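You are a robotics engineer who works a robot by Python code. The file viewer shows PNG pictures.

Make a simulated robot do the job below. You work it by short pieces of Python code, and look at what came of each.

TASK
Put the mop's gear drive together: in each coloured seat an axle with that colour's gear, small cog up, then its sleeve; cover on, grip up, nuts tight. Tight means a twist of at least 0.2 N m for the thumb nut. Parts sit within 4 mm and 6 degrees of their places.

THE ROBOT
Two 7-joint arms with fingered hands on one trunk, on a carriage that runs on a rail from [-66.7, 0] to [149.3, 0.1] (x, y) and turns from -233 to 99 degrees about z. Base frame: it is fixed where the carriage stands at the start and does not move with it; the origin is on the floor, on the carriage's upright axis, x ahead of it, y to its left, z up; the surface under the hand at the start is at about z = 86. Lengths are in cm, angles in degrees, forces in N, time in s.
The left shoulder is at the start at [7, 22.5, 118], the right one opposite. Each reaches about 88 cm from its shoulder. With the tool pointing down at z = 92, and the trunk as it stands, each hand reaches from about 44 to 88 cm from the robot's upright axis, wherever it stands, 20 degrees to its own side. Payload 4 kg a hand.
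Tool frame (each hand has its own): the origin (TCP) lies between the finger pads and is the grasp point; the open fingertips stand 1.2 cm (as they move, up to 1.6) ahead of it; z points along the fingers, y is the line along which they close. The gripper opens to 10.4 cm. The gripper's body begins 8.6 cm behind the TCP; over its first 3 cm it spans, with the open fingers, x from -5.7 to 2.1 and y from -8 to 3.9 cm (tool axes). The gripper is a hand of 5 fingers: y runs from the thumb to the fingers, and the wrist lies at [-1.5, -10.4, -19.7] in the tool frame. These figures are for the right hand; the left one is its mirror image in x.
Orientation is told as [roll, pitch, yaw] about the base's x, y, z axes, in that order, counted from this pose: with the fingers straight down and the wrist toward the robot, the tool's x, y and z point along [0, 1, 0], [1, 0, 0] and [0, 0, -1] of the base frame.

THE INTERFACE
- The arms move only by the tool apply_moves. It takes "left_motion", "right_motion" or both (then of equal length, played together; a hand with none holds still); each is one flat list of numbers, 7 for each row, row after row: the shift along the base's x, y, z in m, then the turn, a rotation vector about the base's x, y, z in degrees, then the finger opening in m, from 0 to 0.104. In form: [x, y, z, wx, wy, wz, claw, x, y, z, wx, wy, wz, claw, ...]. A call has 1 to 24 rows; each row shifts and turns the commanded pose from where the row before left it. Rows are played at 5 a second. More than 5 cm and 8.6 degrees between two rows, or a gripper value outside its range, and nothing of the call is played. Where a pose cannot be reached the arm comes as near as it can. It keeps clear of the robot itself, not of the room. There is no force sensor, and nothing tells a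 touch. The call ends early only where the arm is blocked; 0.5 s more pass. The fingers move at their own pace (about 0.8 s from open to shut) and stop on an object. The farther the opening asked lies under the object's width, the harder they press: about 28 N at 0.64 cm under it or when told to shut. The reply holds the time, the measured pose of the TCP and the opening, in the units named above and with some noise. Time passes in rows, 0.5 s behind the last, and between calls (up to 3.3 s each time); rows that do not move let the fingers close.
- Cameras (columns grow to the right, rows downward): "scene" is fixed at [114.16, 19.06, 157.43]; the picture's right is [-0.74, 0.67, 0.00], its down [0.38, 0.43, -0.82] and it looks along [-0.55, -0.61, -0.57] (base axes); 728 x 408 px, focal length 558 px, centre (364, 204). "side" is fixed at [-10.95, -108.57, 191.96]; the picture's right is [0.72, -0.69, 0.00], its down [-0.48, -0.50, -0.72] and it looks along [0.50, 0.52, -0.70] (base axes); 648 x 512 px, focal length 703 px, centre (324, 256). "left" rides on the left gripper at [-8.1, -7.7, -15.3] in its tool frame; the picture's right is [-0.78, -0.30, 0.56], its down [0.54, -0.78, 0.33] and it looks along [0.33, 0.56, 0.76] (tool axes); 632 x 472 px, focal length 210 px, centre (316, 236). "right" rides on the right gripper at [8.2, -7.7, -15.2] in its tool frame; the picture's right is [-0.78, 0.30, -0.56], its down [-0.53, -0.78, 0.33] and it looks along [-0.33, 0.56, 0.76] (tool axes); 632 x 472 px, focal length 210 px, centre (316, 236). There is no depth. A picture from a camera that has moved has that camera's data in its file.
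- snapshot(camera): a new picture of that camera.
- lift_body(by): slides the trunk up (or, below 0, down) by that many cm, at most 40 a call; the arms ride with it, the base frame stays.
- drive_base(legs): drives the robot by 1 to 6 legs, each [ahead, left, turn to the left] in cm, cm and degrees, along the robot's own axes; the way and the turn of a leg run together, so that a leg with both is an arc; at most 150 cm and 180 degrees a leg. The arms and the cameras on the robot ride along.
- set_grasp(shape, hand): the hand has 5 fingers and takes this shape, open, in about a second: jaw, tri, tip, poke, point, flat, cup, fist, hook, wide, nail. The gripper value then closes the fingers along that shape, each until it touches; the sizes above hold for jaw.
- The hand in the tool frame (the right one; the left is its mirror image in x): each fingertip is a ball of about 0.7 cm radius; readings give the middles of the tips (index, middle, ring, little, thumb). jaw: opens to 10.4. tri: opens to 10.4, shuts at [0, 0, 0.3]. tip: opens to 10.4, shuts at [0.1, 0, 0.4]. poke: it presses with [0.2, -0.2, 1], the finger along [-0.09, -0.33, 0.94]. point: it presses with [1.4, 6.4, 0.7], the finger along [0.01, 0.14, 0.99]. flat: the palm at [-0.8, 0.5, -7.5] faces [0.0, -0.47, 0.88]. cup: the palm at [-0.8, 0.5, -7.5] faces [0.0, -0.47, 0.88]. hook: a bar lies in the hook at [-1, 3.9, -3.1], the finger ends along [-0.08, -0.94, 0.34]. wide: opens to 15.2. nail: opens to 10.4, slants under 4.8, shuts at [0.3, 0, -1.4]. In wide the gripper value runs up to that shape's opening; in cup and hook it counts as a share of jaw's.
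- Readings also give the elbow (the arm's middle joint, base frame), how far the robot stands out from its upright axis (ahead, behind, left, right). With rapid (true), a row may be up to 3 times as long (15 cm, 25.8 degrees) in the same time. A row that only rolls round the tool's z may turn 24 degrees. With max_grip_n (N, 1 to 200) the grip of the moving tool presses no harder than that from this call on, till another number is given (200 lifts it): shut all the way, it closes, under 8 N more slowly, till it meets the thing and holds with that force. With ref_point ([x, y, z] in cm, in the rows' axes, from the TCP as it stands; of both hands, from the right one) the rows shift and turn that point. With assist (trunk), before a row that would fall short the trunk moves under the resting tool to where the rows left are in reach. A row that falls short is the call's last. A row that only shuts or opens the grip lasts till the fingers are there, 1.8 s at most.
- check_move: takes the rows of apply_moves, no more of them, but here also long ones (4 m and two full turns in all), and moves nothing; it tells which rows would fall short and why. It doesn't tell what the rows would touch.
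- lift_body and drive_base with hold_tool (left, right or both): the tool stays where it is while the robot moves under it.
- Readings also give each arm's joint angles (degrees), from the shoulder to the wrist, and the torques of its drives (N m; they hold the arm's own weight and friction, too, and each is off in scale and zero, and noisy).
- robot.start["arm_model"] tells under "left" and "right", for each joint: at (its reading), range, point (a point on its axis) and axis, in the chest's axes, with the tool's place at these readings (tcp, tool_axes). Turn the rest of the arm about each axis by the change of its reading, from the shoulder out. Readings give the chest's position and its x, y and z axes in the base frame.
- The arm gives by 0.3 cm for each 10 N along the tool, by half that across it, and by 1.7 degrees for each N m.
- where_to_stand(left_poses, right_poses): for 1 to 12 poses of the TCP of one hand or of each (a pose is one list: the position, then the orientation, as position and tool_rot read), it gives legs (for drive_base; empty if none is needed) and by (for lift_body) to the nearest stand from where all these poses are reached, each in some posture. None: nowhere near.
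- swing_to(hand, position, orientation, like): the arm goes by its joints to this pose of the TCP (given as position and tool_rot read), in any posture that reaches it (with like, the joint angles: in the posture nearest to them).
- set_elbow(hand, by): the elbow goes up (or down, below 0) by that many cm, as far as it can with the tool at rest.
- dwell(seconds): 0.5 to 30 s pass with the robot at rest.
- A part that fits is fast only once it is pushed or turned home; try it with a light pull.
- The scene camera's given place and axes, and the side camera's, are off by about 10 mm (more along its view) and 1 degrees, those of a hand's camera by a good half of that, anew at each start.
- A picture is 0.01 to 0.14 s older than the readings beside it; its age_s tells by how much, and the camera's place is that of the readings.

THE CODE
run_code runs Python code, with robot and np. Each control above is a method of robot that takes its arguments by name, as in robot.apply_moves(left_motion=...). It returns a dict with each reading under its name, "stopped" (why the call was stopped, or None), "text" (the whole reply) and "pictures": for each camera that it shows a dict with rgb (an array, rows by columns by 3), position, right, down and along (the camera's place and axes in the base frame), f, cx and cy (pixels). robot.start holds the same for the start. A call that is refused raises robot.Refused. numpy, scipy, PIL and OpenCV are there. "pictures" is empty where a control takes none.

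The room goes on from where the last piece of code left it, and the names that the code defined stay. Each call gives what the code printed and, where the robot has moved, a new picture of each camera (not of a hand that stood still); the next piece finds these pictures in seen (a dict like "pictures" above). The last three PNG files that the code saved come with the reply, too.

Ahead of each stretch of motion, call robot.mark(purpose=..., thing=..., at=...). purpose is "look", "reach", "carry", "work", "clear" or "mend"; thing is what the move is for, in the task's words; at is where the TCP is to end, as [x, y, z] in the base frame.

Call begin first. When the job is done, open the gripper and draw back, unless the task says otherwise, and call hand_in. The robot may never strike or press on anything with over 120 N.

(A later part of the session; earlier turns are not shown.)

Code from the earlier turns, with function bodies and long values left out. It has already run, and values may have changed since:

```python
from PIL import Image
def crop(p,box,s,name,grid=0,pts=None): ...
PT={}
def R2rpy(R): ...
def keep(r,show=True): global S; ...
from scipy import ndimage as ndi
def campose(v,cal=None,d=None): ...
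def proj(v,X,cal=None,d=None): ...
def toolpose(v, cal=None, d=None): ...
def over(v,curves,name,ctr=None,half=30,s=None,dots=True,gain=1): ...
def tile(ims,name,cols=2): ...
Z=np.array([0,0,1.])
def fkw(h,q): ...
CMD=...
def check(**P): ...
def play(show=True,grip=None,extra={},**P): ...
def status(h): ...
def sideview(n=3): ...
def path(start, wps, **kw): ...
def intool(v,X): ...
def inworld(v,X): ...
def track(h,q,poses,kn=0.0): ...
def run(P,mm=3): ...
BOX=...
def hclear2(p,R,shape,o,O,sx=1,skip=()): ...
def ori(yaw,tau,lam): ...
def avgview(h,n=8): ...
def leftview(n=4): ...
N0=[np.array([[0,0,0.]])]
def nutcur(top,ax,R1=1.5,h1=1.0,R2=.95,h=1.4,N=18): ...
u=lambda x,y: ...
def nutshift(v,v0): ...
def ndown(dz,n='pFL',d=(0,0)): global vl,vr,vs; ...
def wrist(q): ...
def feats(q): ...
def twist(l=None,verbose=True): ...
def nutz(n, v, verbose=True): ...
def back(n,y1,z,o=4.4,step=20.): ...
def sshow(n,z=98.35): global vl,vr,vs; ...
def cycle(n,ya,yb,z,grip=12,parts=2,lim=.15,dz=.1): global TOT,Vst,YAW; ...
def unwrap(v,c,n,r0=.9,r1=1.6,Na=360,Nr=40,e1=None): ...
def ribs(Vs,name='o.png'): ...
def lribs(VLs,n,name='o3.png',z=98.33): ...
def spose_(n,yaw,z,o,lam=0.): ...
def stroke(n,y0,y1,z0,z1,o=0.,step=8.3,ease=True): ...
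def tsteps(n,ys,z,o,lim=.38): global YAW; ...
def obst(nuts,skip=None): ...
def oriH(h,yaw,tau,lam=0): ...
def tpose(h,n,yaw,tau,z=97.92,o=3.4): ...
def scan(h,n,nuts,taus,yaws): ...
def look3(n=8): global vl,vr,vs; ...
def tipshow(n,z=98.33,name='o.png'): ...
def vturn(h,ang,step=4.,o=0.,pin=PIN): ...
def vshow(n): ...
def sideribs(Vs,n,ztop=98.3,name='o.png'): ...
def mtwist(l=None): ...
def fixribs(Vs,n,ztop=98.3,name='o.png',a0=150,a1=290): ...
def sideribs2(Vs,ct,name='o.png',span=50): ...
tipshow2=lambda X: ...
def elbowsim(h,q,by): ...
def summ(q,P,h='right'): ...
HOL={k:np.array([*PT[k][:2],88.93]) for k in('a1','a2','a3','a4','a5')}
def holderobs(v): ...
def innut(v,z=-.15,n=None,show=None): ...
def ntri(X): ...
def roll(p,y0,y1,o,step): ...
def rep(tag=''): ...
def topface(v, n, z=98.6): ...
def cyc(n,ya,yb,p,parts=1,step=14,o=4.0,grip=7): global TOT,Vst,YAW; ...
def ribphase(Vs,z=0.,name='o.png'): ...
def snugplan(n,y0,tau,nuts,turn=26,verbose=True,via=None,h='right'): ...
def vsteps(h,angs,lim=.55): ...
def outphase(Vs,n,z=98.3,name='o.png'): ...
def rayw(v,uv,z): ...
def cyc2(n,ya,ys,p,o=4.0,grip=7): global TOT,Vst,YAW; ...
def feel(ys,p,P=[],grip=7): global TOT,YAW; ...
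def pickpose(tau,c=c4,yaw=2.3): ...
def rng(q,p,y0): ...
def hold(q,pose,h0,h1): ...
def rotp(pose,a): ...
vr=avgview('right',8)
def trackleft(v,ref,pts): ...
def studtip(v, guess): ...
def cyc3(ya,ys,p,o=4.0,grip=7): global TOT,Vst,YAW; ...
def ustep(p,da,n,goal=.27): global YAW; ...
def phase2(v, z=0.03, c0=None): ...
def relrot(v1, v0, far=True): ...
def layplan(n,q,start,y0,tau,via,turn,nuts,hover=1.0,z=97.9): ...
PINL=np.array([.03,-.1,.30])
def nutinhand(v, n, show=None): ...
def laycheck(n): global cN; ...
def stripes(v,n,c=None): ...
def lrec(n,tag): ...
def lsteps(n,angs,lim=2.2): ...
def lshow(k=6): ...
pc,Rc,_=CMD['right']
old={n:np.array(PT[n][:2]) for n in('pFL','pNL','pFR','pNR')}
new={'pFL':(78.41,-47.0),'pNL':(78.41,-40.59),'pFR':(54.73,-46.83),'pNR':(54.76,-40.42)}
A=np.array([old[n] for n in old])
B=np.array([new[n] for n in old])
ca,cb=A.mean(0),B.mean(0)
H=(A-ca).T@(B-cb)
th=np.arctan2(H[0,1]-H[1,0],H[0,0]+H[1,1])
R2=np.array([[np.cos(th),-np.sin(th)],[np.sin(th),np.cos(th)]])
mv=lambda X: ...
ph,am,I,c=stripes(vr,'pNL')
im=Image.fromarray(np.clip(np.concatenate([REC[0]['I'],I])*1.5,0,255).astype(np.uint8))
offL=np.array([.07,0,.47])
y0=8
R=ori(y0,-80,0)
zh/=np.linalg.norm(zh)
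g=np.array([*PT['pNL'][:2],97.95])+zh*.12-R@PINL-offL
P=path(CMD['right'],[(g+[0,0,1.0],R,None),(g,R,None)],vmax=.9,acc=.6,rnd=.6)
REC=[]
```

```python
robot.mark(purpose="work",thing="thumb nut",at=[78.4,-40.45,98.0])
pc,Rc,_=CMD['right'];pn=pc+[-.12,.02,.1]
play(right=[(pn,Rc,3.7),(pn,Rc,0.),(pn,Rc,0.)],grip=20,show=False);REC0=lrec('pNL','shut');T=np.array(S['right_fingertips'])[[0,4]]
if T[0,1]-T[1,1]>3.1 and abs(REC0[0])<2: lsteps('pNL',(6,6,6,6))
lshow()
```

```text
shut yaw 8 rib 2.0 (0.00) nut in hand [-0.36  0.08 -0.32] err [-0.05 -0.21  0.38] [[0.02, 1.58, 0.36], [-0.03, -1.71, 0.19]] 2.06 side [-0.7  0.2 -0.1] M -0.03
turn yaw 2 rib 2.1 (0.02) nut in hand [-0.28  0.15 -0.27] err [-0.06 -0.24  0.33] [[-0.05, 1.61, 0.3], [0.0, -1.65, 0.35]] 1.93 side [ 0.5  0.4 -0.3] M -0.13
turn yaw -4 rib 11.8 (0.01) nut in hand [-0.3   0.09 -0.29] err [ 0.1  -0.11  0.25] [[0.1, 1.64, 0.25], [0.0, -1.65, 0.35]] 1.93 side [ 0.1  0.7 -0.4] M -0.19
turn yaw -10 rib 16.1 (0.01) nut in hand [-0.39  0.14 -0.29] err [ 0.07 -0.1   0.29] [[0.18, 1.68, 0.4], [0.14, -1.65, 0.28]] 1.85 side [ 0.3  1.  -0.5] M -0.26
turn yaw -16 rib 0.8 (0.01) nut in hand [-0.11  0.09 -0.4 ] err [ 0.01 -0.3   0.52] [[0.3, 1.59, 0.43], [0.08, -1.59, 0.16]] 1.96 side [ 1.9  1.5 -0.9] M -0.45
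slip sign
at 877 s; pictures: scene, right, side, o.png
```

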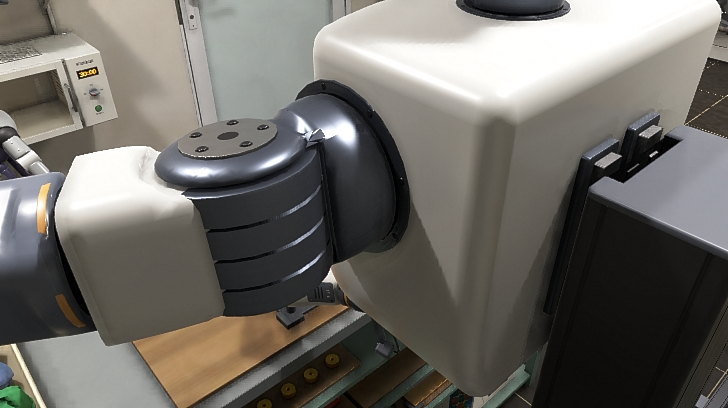

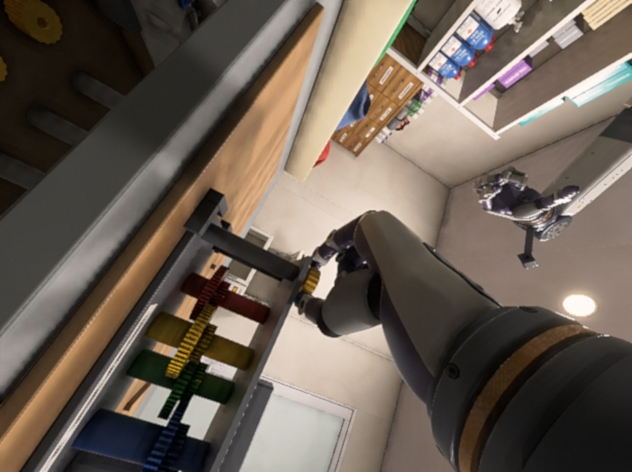

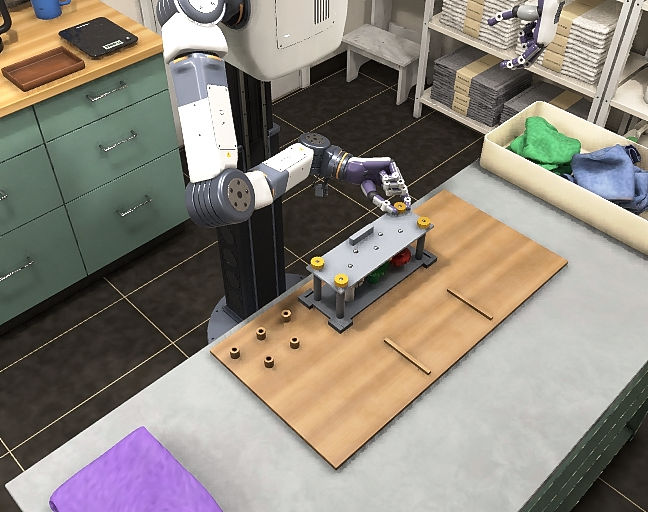

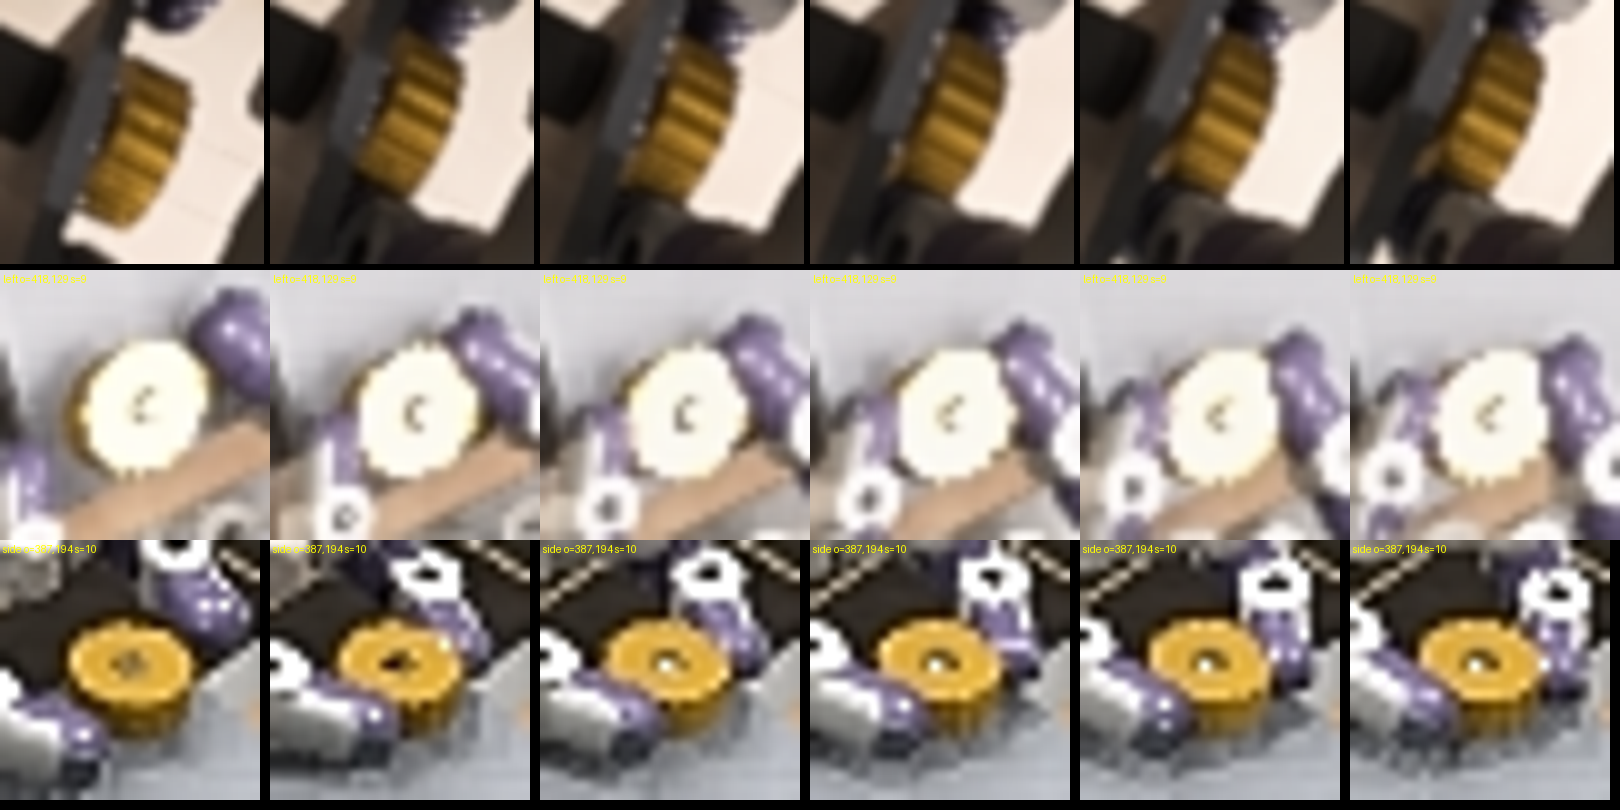

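```python
print(len(REC))
for i,r in enumerate(REC[-14:]):
    print(i,{k:(np.round(v,2) if isinstance(v,(float,np.ndarray)) and np.size(v)<8 else (v if isinstance(v,(str,int)) else type(v))) for k,v in r.items()})
```

```text
6
0 {'v': <class 'dict'>, 'ph': np.float64(14.29), 'I': <class 'numpy.ndarray'>, 'f': array([ 0.29, -0.39,  0.18]), 'vl': <class 'dict'>, 'vs': <class 'dict'>, 'yaw': np.float64(8.0)}
1 {'v': <class 'dict'>, 'ph': np.float64(2.03), 'I': <class 'numpy.ndarray'>, 'f': array([-0.7 ,  0.22, -0.06]), 'vl': <class 'dict'>, 'vs': <class 'dict'>, 'yaw': np.float64(8.0)}
2 {'v': <class 'dict'>, 'ph': np.float64(2.11), 'I': <class 'numpy.ndarray'>, 'f': array([ 0.49,  0.43, -0.26]), 'vl': <class 'dict'>, 'vs': <class 'dict'>, 'yaw': np.float64(2.0)}
3 {'v': <class 'dict'>, 'ph': np.float64(11.79), 'I': <class 'numpy.ndarray'>, 'f': array([ 0.05,  0.68, -0.36]), 'vl': <class 'dict'>, 'vs': <class 'dict'>, 'yaw': np.float64(-4.0)}
4 {'v': <class 'dict'>, 'ph': np.float64(16.11), 'I': <class 'numpy.ndarray'>, 'f': array([ 0.33,  1.  , -0.54]), 'vl': <class 'dict'>, 'vs': <class 'dict'>, 'yaw': np.float64(-10.0)}
5 {'v': <class 'dict'>, 'ph': np.float64(0.77), 'I': <class 'numpy.ndarray'>, 'f': array([ 1.92,  1.53, -0.94]), 'vl': <class 'dict'>, 'vs': <class 'dict'>, 'yaw': np.float64(-16.0)}
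at 877 s; pictures: none, as the robot has not moved
```

```python
c0=nutinhand(REC[0]['v'],'pNL');ct=intool(REC[0]['v'],c0);print(c0,ct)
ims=[]
for r in REC:
    v=r['v'];c=inworld(v,ct)
    ph,am,I,c=stripes(v,'pNL',c);print(round(r['yaw']),c.round(2),'ph %.1f am %.3f'%(ph,am))
    ims.append(crop(v['rgb'],(284,256,336,310),10,None))
tile(ims,'o.png',cols=3)
```

```text
[ 78.21 -40.7   98.33] [-0.52 -0.26  0.06]
8 [ 78.21 -40.7   98.33] ph 13.4 am 0.077
8 [ 78.05 -40.9   98.46] ph 5.0 am 0.047
2 [ 78.12 -40.74  98.55] ph 5.6 am 0.057
-4 [ 78.02 -40.78  98.53] ph 13.7 am 0.041
-10 [ 78.09 -40.69  98.43] ph 21.5 am 0.044
-16 [ 78.07 -40.83  98.69] ph 5.3 am 0.028
at 877 s; pictures: o.png
```

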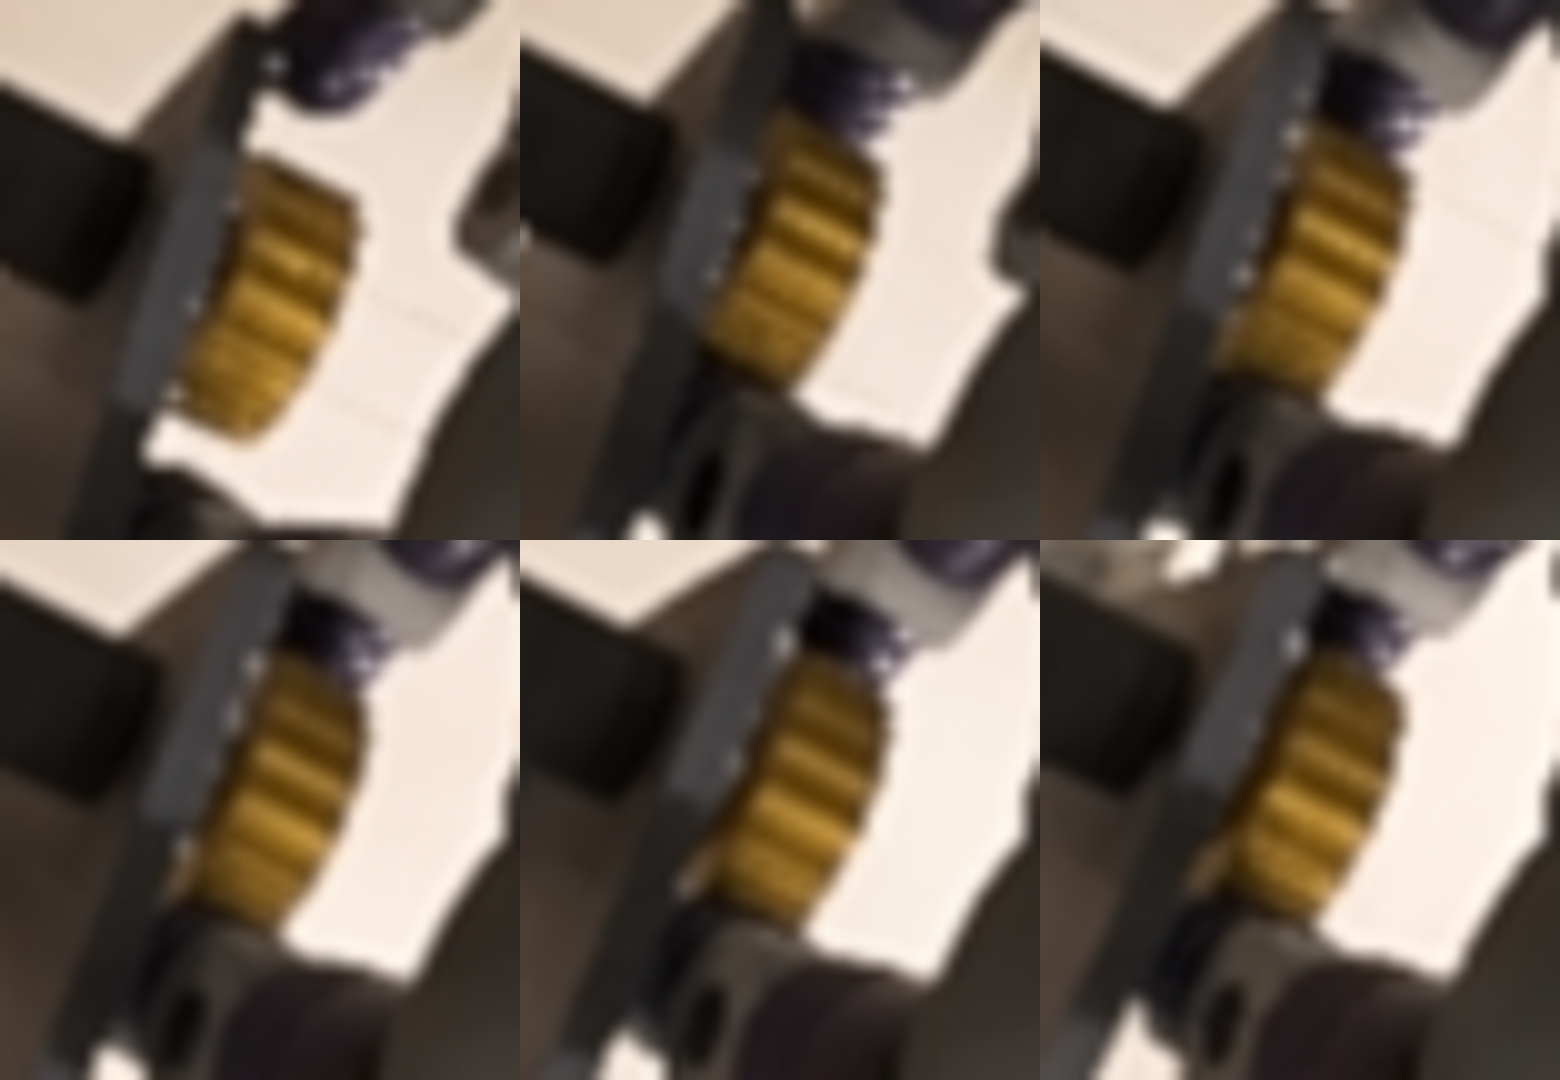

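```python
v=REC[0]['v'];t=campose(v)[1];d=c0-t;d/=np.linalg.norm(d);e1=np.cross(d,Z);e1/=np.linalg.norm(e1);e2=np.cross(e1,d)
E1=e1@v['tR'];E2=e2@v['tR']
def yel(v):
    a=v['rgb'].astype(float);return np.clip(((a[...,0]+a[...,1])/2-a[...,2])/((a[...,0]+a[...,1])/2+15),0,1)
ims=[]
for r in REC:
    v=r['v'];y=yel(v)[250:315,280:340];m=np.clip((y-.3)/.3,0,1);l,n_=ndi.label(m>.3);k=np.argmax(ndi.sum(m,l,range(1,n_+1)))+1;m=m*ndi.binary_dilation(l==k)
    cy,cx=ndi.center_of_mass(m);print(round(r['yaw']),'centroid',round(cx+280,2),round(cy+250,2),'area',m.sum().round())
    r['cen']=np.array([cx,cy])
J=np.stack([proj(REC[0]['v'],c0+e*1.)-proj(REC[0]['v'],c0) for e in (e1,e2)],-1).reshape(2,2)
for r in REC:
    v=r['v'];ab=np.linalg.solve(J,r['cen']-REC[0]['cen']);c=inworld(v,ct+ab[0]*E1+ab[1]*E2)
    ph,am,I,c=stripes(v,'pNL',c);print(round(r['yaw']),ab.round(2),c.round(2),'ph %.1f am %.3f'%(ph,am))
    ims.append(Image.fromarray(np.clip(I*1.3,0,255).astype(np.uint8)).resize((113*8,80),Image.BICUBIC))
tile(ims,'o.png',cols=1)
```

```text
8 centroid 310.43 285.95 area 248.0
8 centroid 310.88 281.42 area 240.0
2 centroid 311.49 282.3 area 246.0
-4 centroid 311.28 281.59 area 246.0
-10 centroid 311.18 281.27 area 256.0
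-16 centroid 310.3 280.75 area 264.0
8 [0. 0.] [ 78.21 -40.7   98.33] ph 13.4 am 0.077
8 [-0.39 -0.14] [ 78.4  -40.74  98.33] ph 7.6 am 0.089
2 [-0.34 -0.05] [ 78.44 -40.62  98.5 ] ph 11.8 am 0.095
-4 [-0.39 -0.1 ] [ 78.4  -40.7   98.43] ph 17.7 am 0.087
-10 [-0.41 -0.12] [ 78.5  -40.64  98.32] ph 2.5 am 0.088
-16 [-0.42 -0.21] [ 78.49 -40.85  98.49] ph 8.2 am 0.088
at 877 s; pictures: o.png
```

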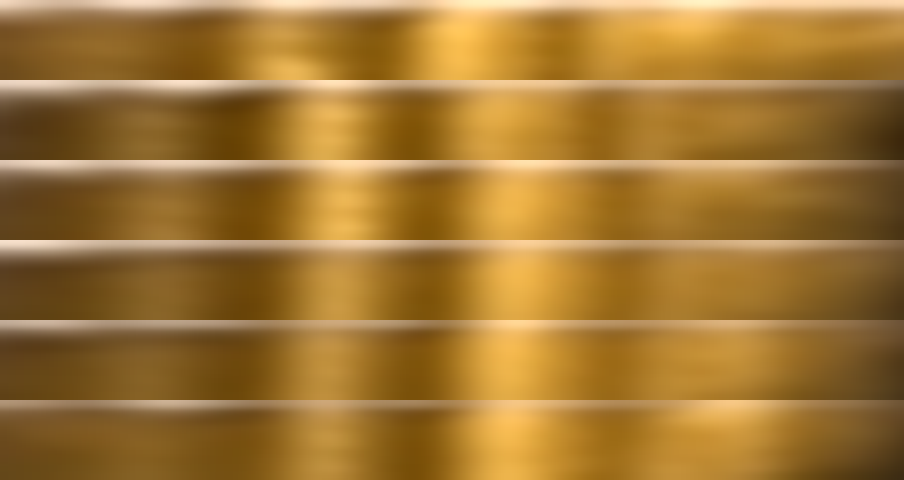

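```python
status('right');print(PINL,offL,REC0)
P=vturn('right',30,step=3.,pin=PINL)
Q=track('right',S['right_joint angles'],P)
for (p,R,o),q in zip(P,Q): print(R2rpy(R).round(),p.round(2),o,q.round(),'elbow',fkw('right',q)[2][3].round(),hclear2(p+offL,R,'tip',2.,obst(['pFL','pFR','pNR'],'pNL'),1,skip=(0,1,2,18,19,20))[:2])
print(check(right=P)[:300])
```

```text
t 876.5 right pos [ 78.41 -40.73  98.18] err [ 0.01 -0.3   0.52] rot [-79.7, -0.4, -15.9] rerr [ 0.18 -0.47  0.1 ] open 1.96 
  tips [[0.3, 1.59, 0.43], [-0.8, -0.19, -5.72], [-2.54, -0.39, -6.48], [-3.56, -0.6, -7.01], [0.08, -1.59, 0.16]] 
  q [40.3, 24.3, -112.6, 112.5, -54.1, -83.0, 19.1] tau [7.43, -2.83, 1.6, 5.55, -0.35, 0.32, 0.14]
[ 0.03 -0.1   0.3 ] [0.07 0.   0.47] [-0.7   0.22 -0.06]
[-80.   0. -19.] [ 78.42 -40.44  97.66] 0.0 [  38.   22. -112.  110.  -54.  -86.   18.] elbow [ 45. -27. 111.] (0.45, 'cover')
[-80.   0. -22.] [ 78.43 -40.45  97.66] 0.0 [  37.   21. -110.  109.  -54.  -89.   18.] elbow [ 46. -26. 111.] (0.45, 'cover')
[-80.   0. -25.] [ 78.44 -40.46  97.66] 0.0 [  36.   19. -109.  108.  -53.  -91.   17.] elbow [ 47. -26. 110.] (0.45, 'cover')
[-80.   0. -28.] [ 78.45 -40.47  97.66] 0.0 [  35.   17. -108.  107.  -53.  -94.   16.] elbow [ 48. -26. 110.] (0.44, 'cover')
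[-80.   0. -31.] [ 78.46 -40.49  97.66] 0.0 [  34.   16. -107.  105.  -52.  -96.   16.] elbow [ 49. -25. 109.] (0.42, 'cover')
[-80.   0. -34.] [ 78.47 -40.5   97.66] 0.0 [  33.   14. -105.  104.  -52.  -98.   15.] elbow [ 50. -25. 109.] (0.41, 'cover')
[-80.   0. -37.] [ 78.48 -40.51  97.66] 0.0 [  32.   12. -104.  102.  -52. -100.   15.] elbow [ 51. -25. 108.] (0.39, 'cover')
[-80.  -0. -40.] [ 78.49 -40.53  97.66] 0.0 [  31.   11. -103.  100.  -52. -103.   15.] elbow [ 52. -24. 108.] (0.37, 'cover')
[-80.   0. -43.] [ 78.5  -40.54  97.66] 0.0 [  31.    9. -102.   99.  -52. -105.   14.] elbow [ 53. -24. 108.] (0.35, 'cover')
[-80.   0. -46.] [ 78.51 -40.55  97.66] 0.0 [  30.    7. -100.   97.  -52. -107.   14.] elbow [ 54. -24. 107.] (0.34, 'cover')
every row is in reach
right fingertips at the last pose, as now bent (base frame): [[79.4, -42.0, 97.7], [82.4, -36.6, 99.9], [82.5, -36.2, 101.8], [82.6, -35.8, 102.9], [77.3, -39.5, 97.9]]
at 877 s; pictures: scene, side
```

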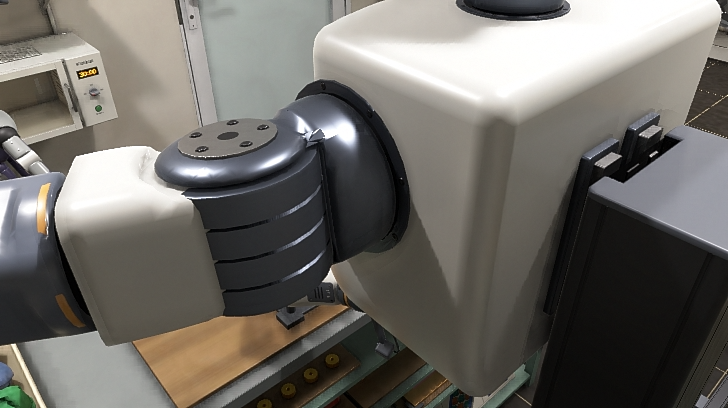

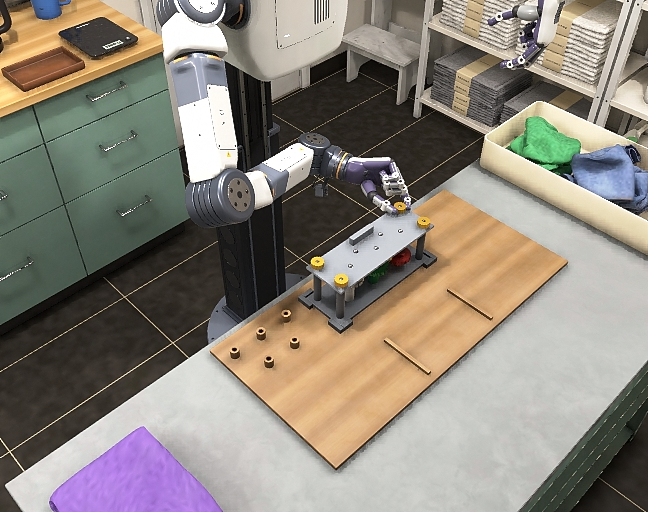

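```python
def ycen(v):
    y=yel(v)[250:315,280:340];m=np.clip((y-.3)/.3,0,1);l,n_=ndi.label(m>.3);k=np.argmax(ndi.sum(m,l,range(1,n_+1)))+1;m=m*ndi.binary_dilation(l==k)
    cy,cx=ndi.center_of_mass(m);return np.array([cx,cy])
CEN0=REC[0]['cen'].copy();CT0=ct.copy();JJ=J.copy();EE=(E1.copy(),E2.copy())
def lrec2(n,tag):
    v=avgview('right',8);v['tp'],v['tR']=toolpose(v);ab=np.linalg.solve(JJ,ycen(v)-CEN0);c=inworld(v,CT0+ab[0]*EE[0]+ab[1]*EE[1])
    ph,am,I,c=stripes(v,n,c);m,f=twist(None,False);T=np.array(S['right_fingertips'])[[0,4]]
    REC.append(dict(v=v,ph=ph,I=I,f=f,vl=leftview(6),vs=sideview(4),yaw=R2rpy(CMD['right'][1])[2]))
    print(tag,'yaw %.0f'%REC[-1]['yaw'],'rib %.1f (%.2f)'%(ph,am),'ab',ab.round(2),'err',(np.array(S['right_position'])-CMD['right'][0]).round(2),T.tolist(),S['right_opening'],'side',f.round(1),'M %.2f'%mtwist());return ph,f
def lsteps2(n,angs,ph0,lim=4.,fol=.35):
    ph=ph0
    for a in angs:
        play(right=vturn('right',a,step=3.,pin=PINL),show=False);p2,f=lrec2(n,'turn');d=(p2-ph+8)%22.5-8;ph=p2;print('   followed %.1f of %.0f'%(d,a))
        if np.linalg.norm(f)>lim or S['right_opening']<1.4 or d<fol*a: print('stop');return False
    return True
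def strips(k=8):
    tile([Image.fromarray(np.clip(r['I']*1.3,0,255).astype(np.uint8)).resize((113*8,60),Image.BICUBIC) for r in REC[-k:]],'s.png',cols=1)
ph,f=lrec2('pNL','now')
robot.mark(purpose='work',thing='thumb nut',at=[78.45,-40.5,97.9])
lsteps2('pNL',[6,6],ph)
CUR='pNL';lshow(3);strips(3)
```

```text
now yaw -16 rib 8.2 (0.09) ab [-0.42 -0.21] err [ 0.01 -0.3   0.52] [[0.3, 1.59, 0.43], [0.08, -1.59, 0.16]] 1.96 side [ 1.9  1.5 -0.9] M -0.45
turn yaw -22 rib 13.8 (0.09) ab [-0.39 -0.2 ] err [-0.01 -0.3   0.51] [[0.3, 1.59, 0.43], [0.08, -1.59, 0.16]] 1.97 side [ 2.5  1.4 -0.9] M -0.42
   followed 5.6 of 6
turn yaw -28 rib 19.7 (0.08) ab [-0.41 -0.21] err [-0.05 -0.27  0.53] [[0.3, 1.59, 0.43], [0.26, -1.55, 0.21]] 1.96 side [ 2.9  1.  -0.7] M -0.32
   followed 5.9 of 6
at 878 s; pictures: scene, right, side, o.png, s.png
```

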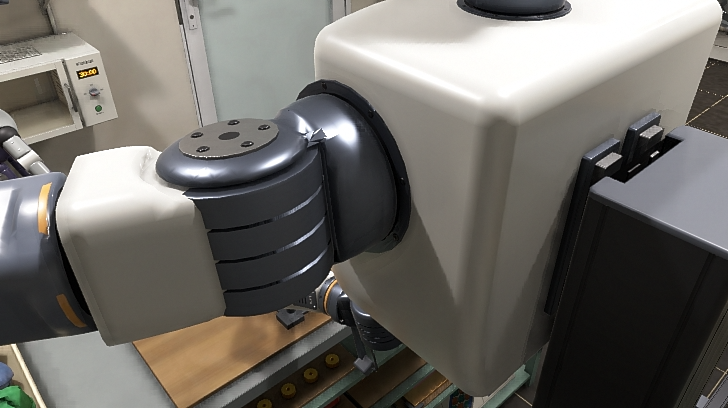

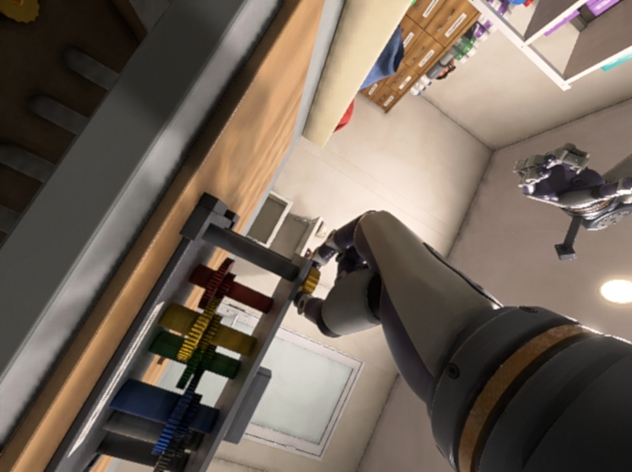

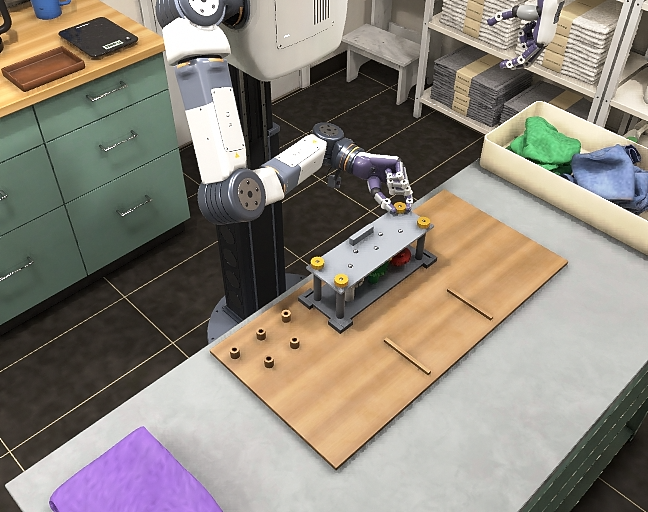

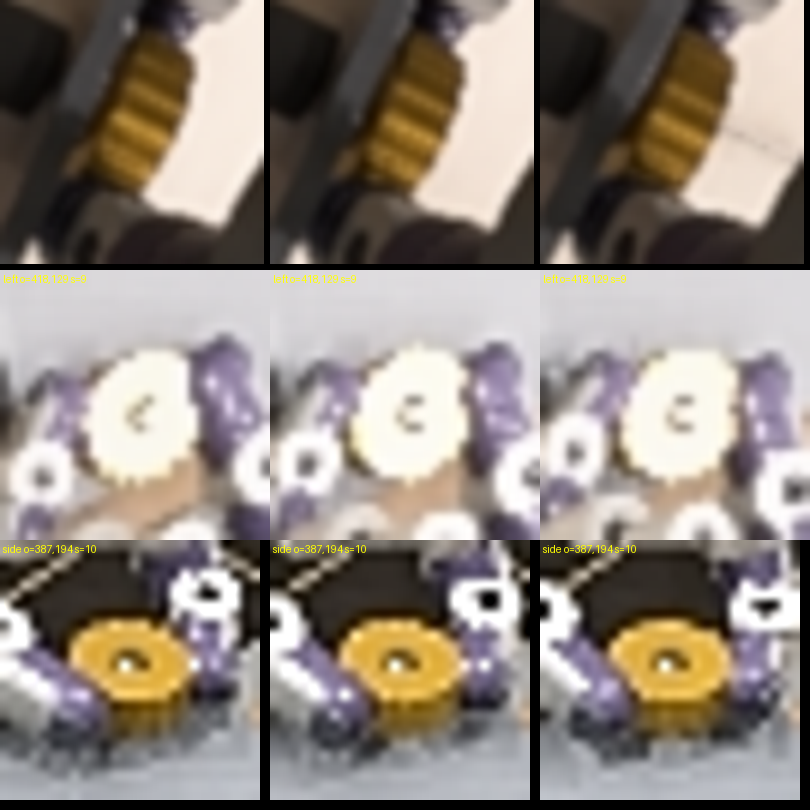

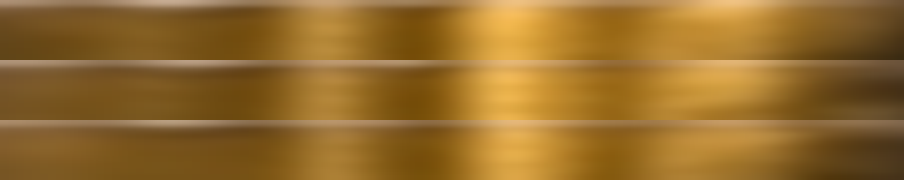

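```python
ok=lsteps2('pNL',[6,6],REC[-1]['ph'],lim=4.5)
lshow(3);strips(5);status('right')
```

```text
turn yaw -34 rib 2.6 (0.07) ab [-0.4  -0.21] err [-0.1  -0.26  0.53] [[0.28, 1.5, 0.44], [0.26, -1.55, 0.21]] 1.95 side [ 2.7  0.3 -0.3] M -0.15
   followed 5.4 of 6
turn yaw -40 rib 7.8 (0.07) ab [-0.37 -0.22] err [-0.1  -0.23  0.55] [[0.28, 1.5, 0.44], [0.28, -1.73, 0.27]] 1.95 side [ 2.9  1.9 -1.2] M -0.53
   followed 5.2 of 6
t 879.6 right pos [ 78.39 -40.76  98.21] err [-0.1  -0.23  0.55] rot [-79.6, -0.5, -40.2] rerr [-0.02 -0.64 -0.2 ] open 1.95 
  tips [[0.28, 1.5, 0.44], [-0.8, -0.19, -5.72], [-2.54, -0.39, -6.48], [-3.56, -0.6, -7.01], [0.28, -1.73, 0.27]] 
  q [29.4, 11.5, -99.9, 101.7, -54.0, -100.7, 12.7] tau [6.54, -7.65, 1.0, 5.23, -0.24, 0.51, 0.3]
at 880 s; pictures: scene, right, side, o.png, s.png
```

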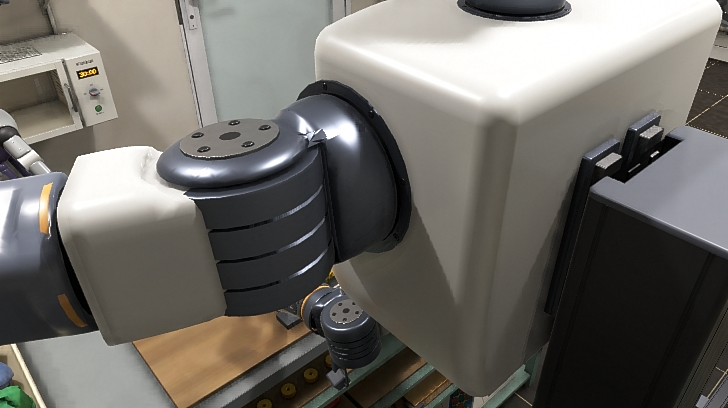

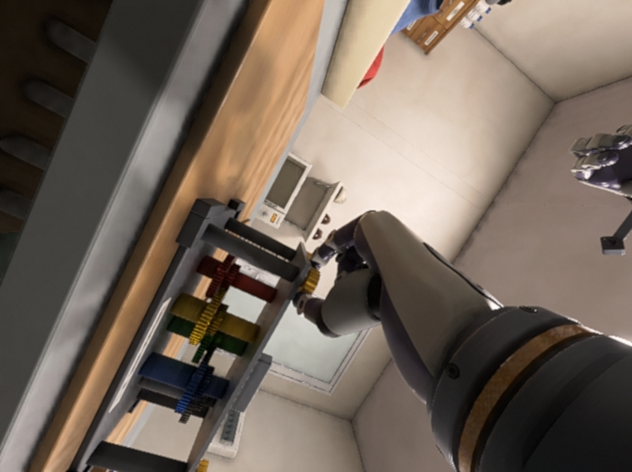

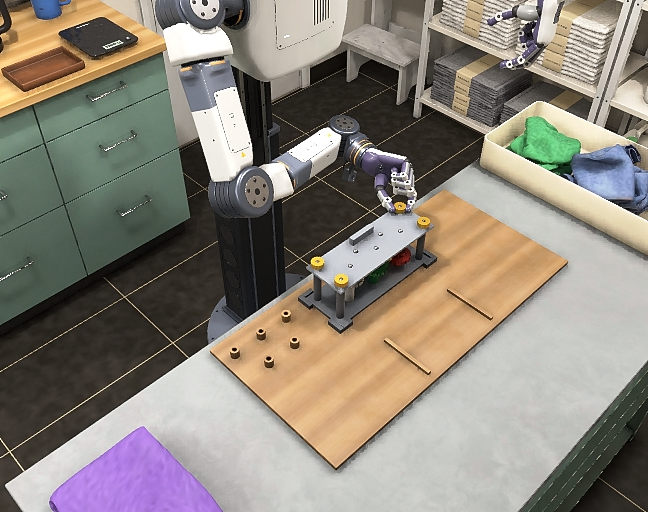

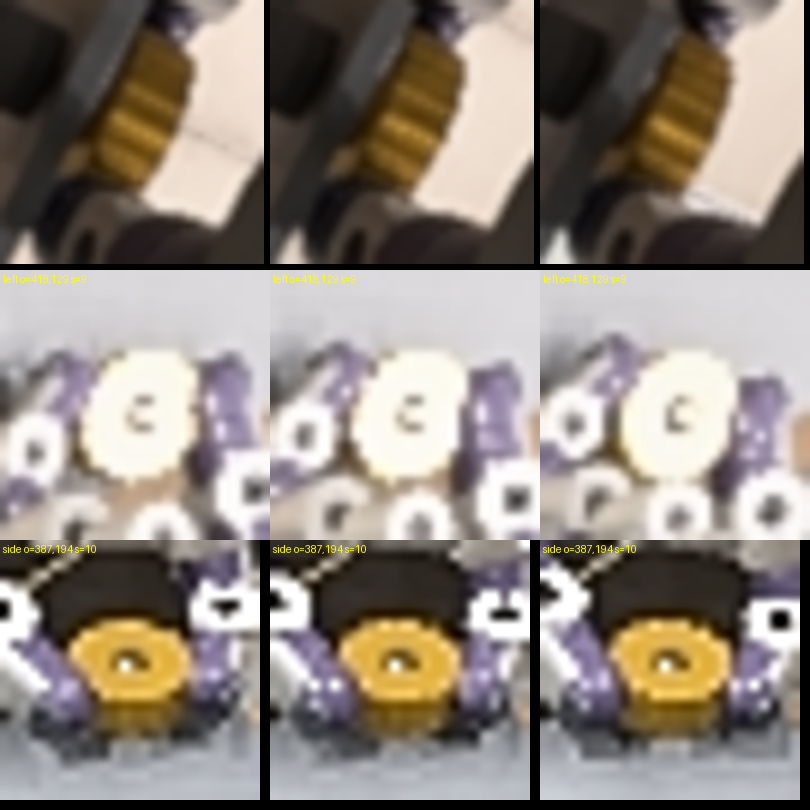

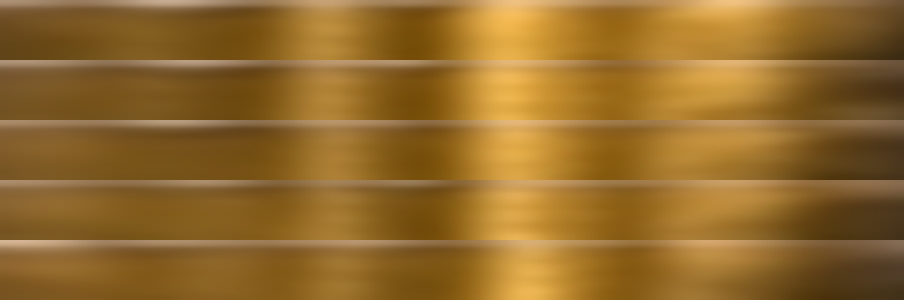

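```python
X=np.array([*PT['pNL'][:2],98.1])
print([round(r['yaw']) for r in REC])
tile([over(r['vl'],N0,None,ctr=X,half=12,s=12) for r in REC[:10]],'o.png',cols=5)
tile([over(r['vs'],N0,None,ctr=X,half=10,s=14,gain=1.3) for r in REC[:10]],'s.png',cols=5)
```

```text
[8, 8, 2, -4, -10, -16, -16, -22, -28, -34, -40]
at 880 s; pictures: o.png, s.png
```

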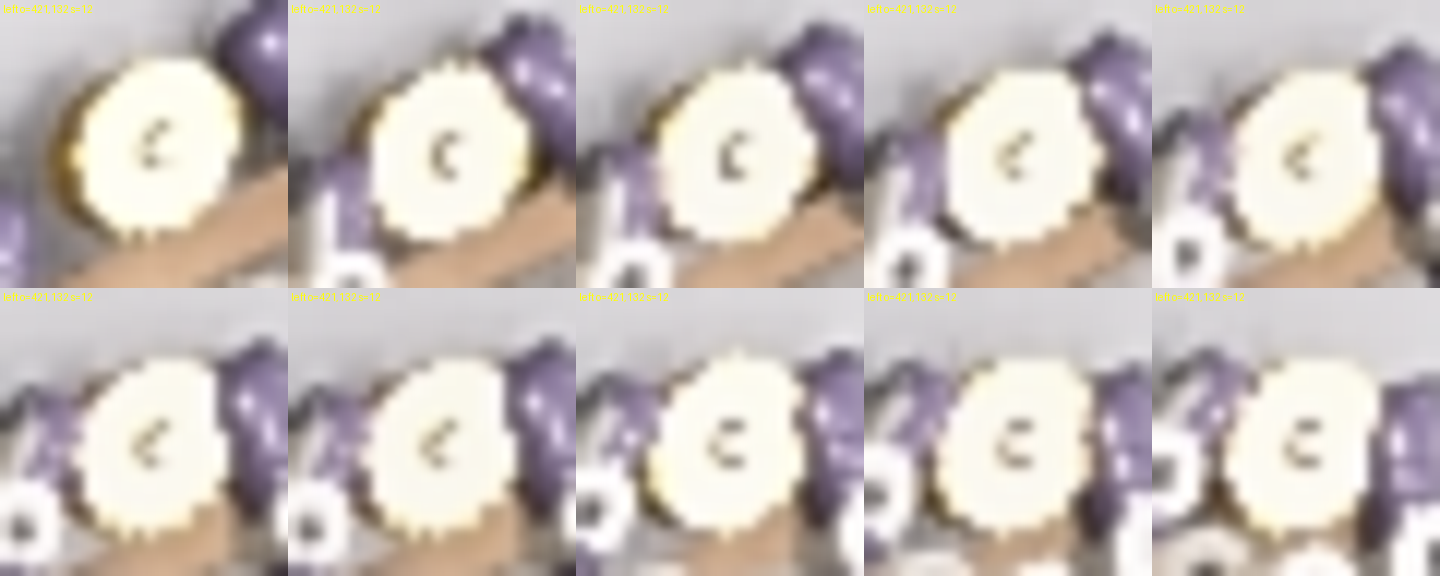

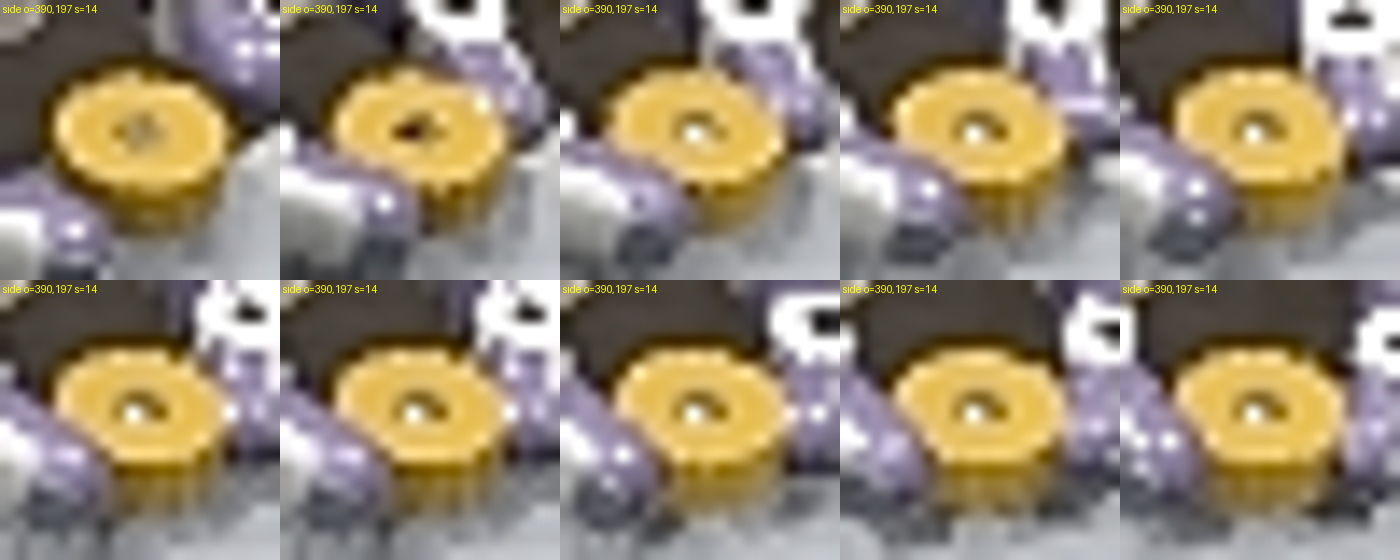

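```python
P=vturn('right',12,step=3.,pin=PINL);print(summ(S['right_joint angles'],P)[0],check(right=P)[:60])
print([hclear2(p+offL,R,'tip',2.,obst(['pFL','pFR','pNR'],'pNL'),1,skip=(0,1,2,18,19,20))[:2] for p,R,o in P])
ok=lsteps2('pNL',[6,6],REC[-1]['ph'],lim=4.5)
lshow(3);strips(6);status('right')
```

```text
marg 7 min|j6| 103 end [  27.    4.  -96.   93.  -54. -108.   13.] arm 11.0 maxstep 2 every row is in reach
right fingertips at the last pose, as 
[(0.35, 'cover'), (0.34, 'cover'), (0.32, 'cover'), (0.31, 'cover')]
turn yaw -46 rib 12.3 (0.05) ab [-0.36 -0.24] err [-0.12 -0.21  0.56] [[0.35, 1.44, 0.41], [0.3, -1.79, 0.26]] 1.98 side [ 2.8  2.3 -1.4] M -0.64
   followed 4.5 of 6
turn yaw -52 rib 15.7 (0.04) ab [-0.36 -0.22] err [-0.14 -0.2   0.54] [[0.42, 1.4, 0.29], [0.2, -1.68, 0.36]] 1.92 side [ 3.3  2.3 -1.4] M -0.65
   followed 3.4 of 6
t 881.1 right pos [ 78.38 -40.78  98.2 ] err [-0.14 -0.2   0.54] rot [-79.6, -0.5, -51.8] rerr [-0.15 -0.62  0.2 ] open 1.92 
  tips [[0.42, 1.4, 0.29], [-0.8, -0.19, -5.72], [-2.54, -0.39, -6.48], [-3.56, -0.6, -7.01], [0.2, -1.68, 0.36]] 
  q [21.5, 5.1, -89.3, 94.4, -60.0, -103.3, 9.1] tau [6.34, -9.95, -0.21, 5.54, -0.18, 0.67, 0.33]
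at 881 s; pictures: scene, right, side, o.png, s.png
```

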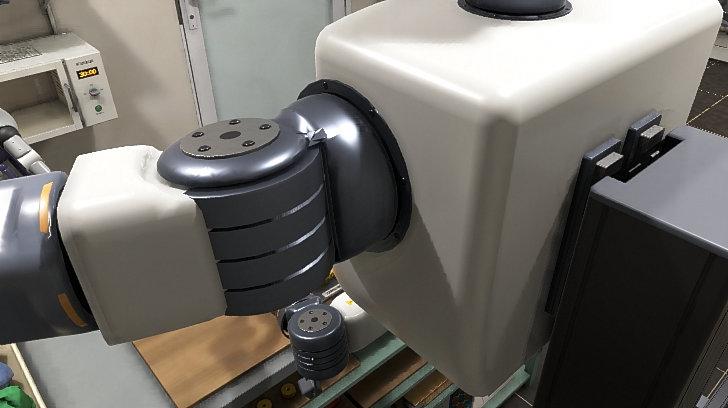

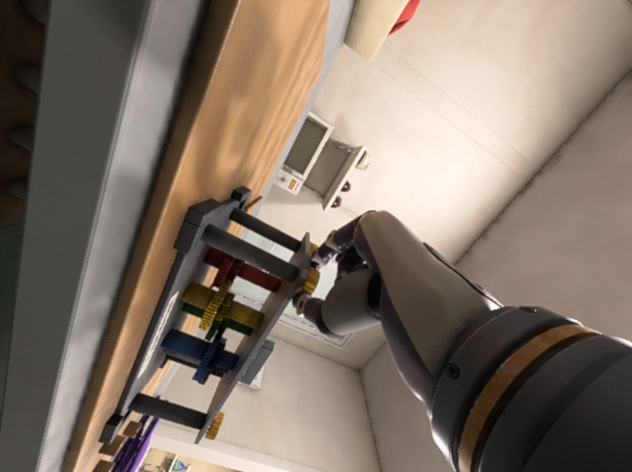

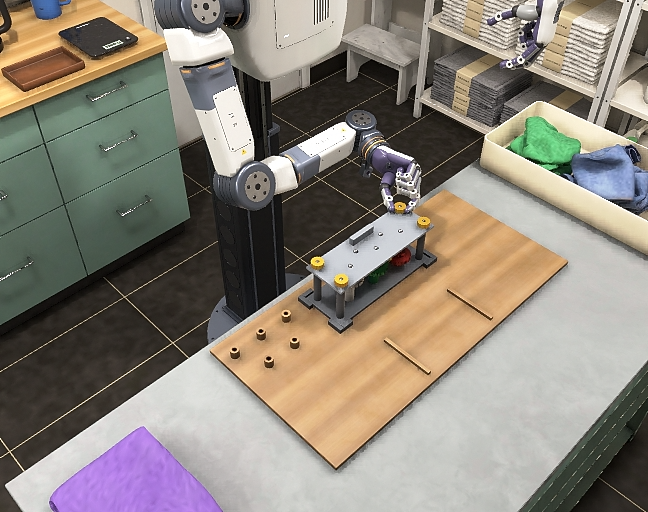

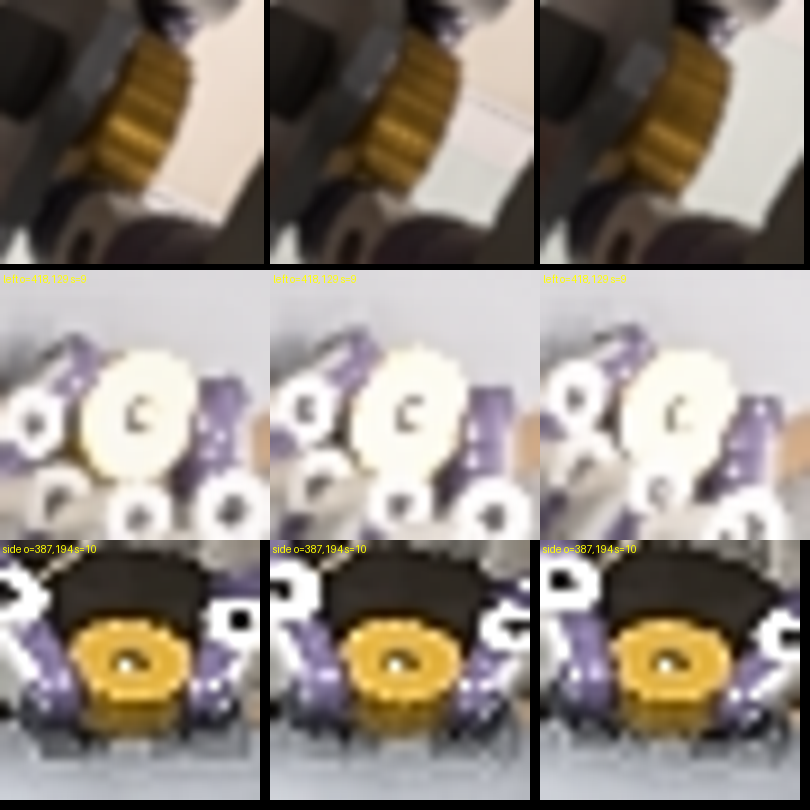

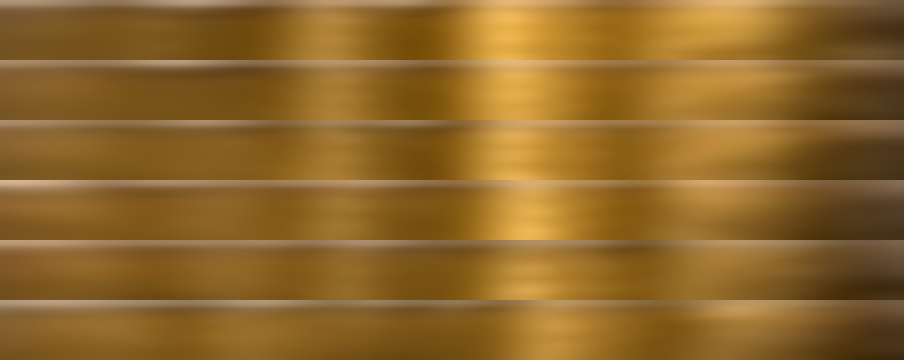

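```python
P=vturn('right',5,step=3.,pin=PINL);print(summ(S['right_joint angles'],P)[0],check(right=P)[:22])
ok=lsteps2('pNL',[5],REC[-1]['ph'],lim=5)
lshow(3);strips(6);status('right')
```

```text
marg 9 min|j6| 105 end [  21.    2.  -88.   89.  -61. -106.   10.] arm 11.0 maxstep 2 every row is in reach

turn yaw -57 rib 20.3 (0.03) ab [-0.33 -0.22] err [-0.32 -0.03  0.51] [[0.41, 1.4, 0.32], [0.31, -1.63, 0.27]] 1.91 side [ 3.8  2.1 -1.4] M -0.62
   followed 4.6 of 5
t 882.0 right pos [ 78.21 -40.64  98.17] err [-0.32 -0.03  0.51] rot [-79.4, -0.3, -57.2] rerr [ 0.07 -0.67 -0.2 ] open 1.91 
  tips [[0.41, 1.4, 0.32], [-0.8, -0.19, -5.72], [-2.54, -0.39, -6.48], [-3.56, -0.6, -7.01], [0.31, -1.63, 0.27]] 
  q [18.4, 1.8, -84.5, 90.8, -63.3, -104.1, 8.0] tau [6.07, -11.2, -0.78, 5.63, -0.09, 0.65, 0.38]
at 882 s; pictures: scene, right, side, o.png, s.png
```

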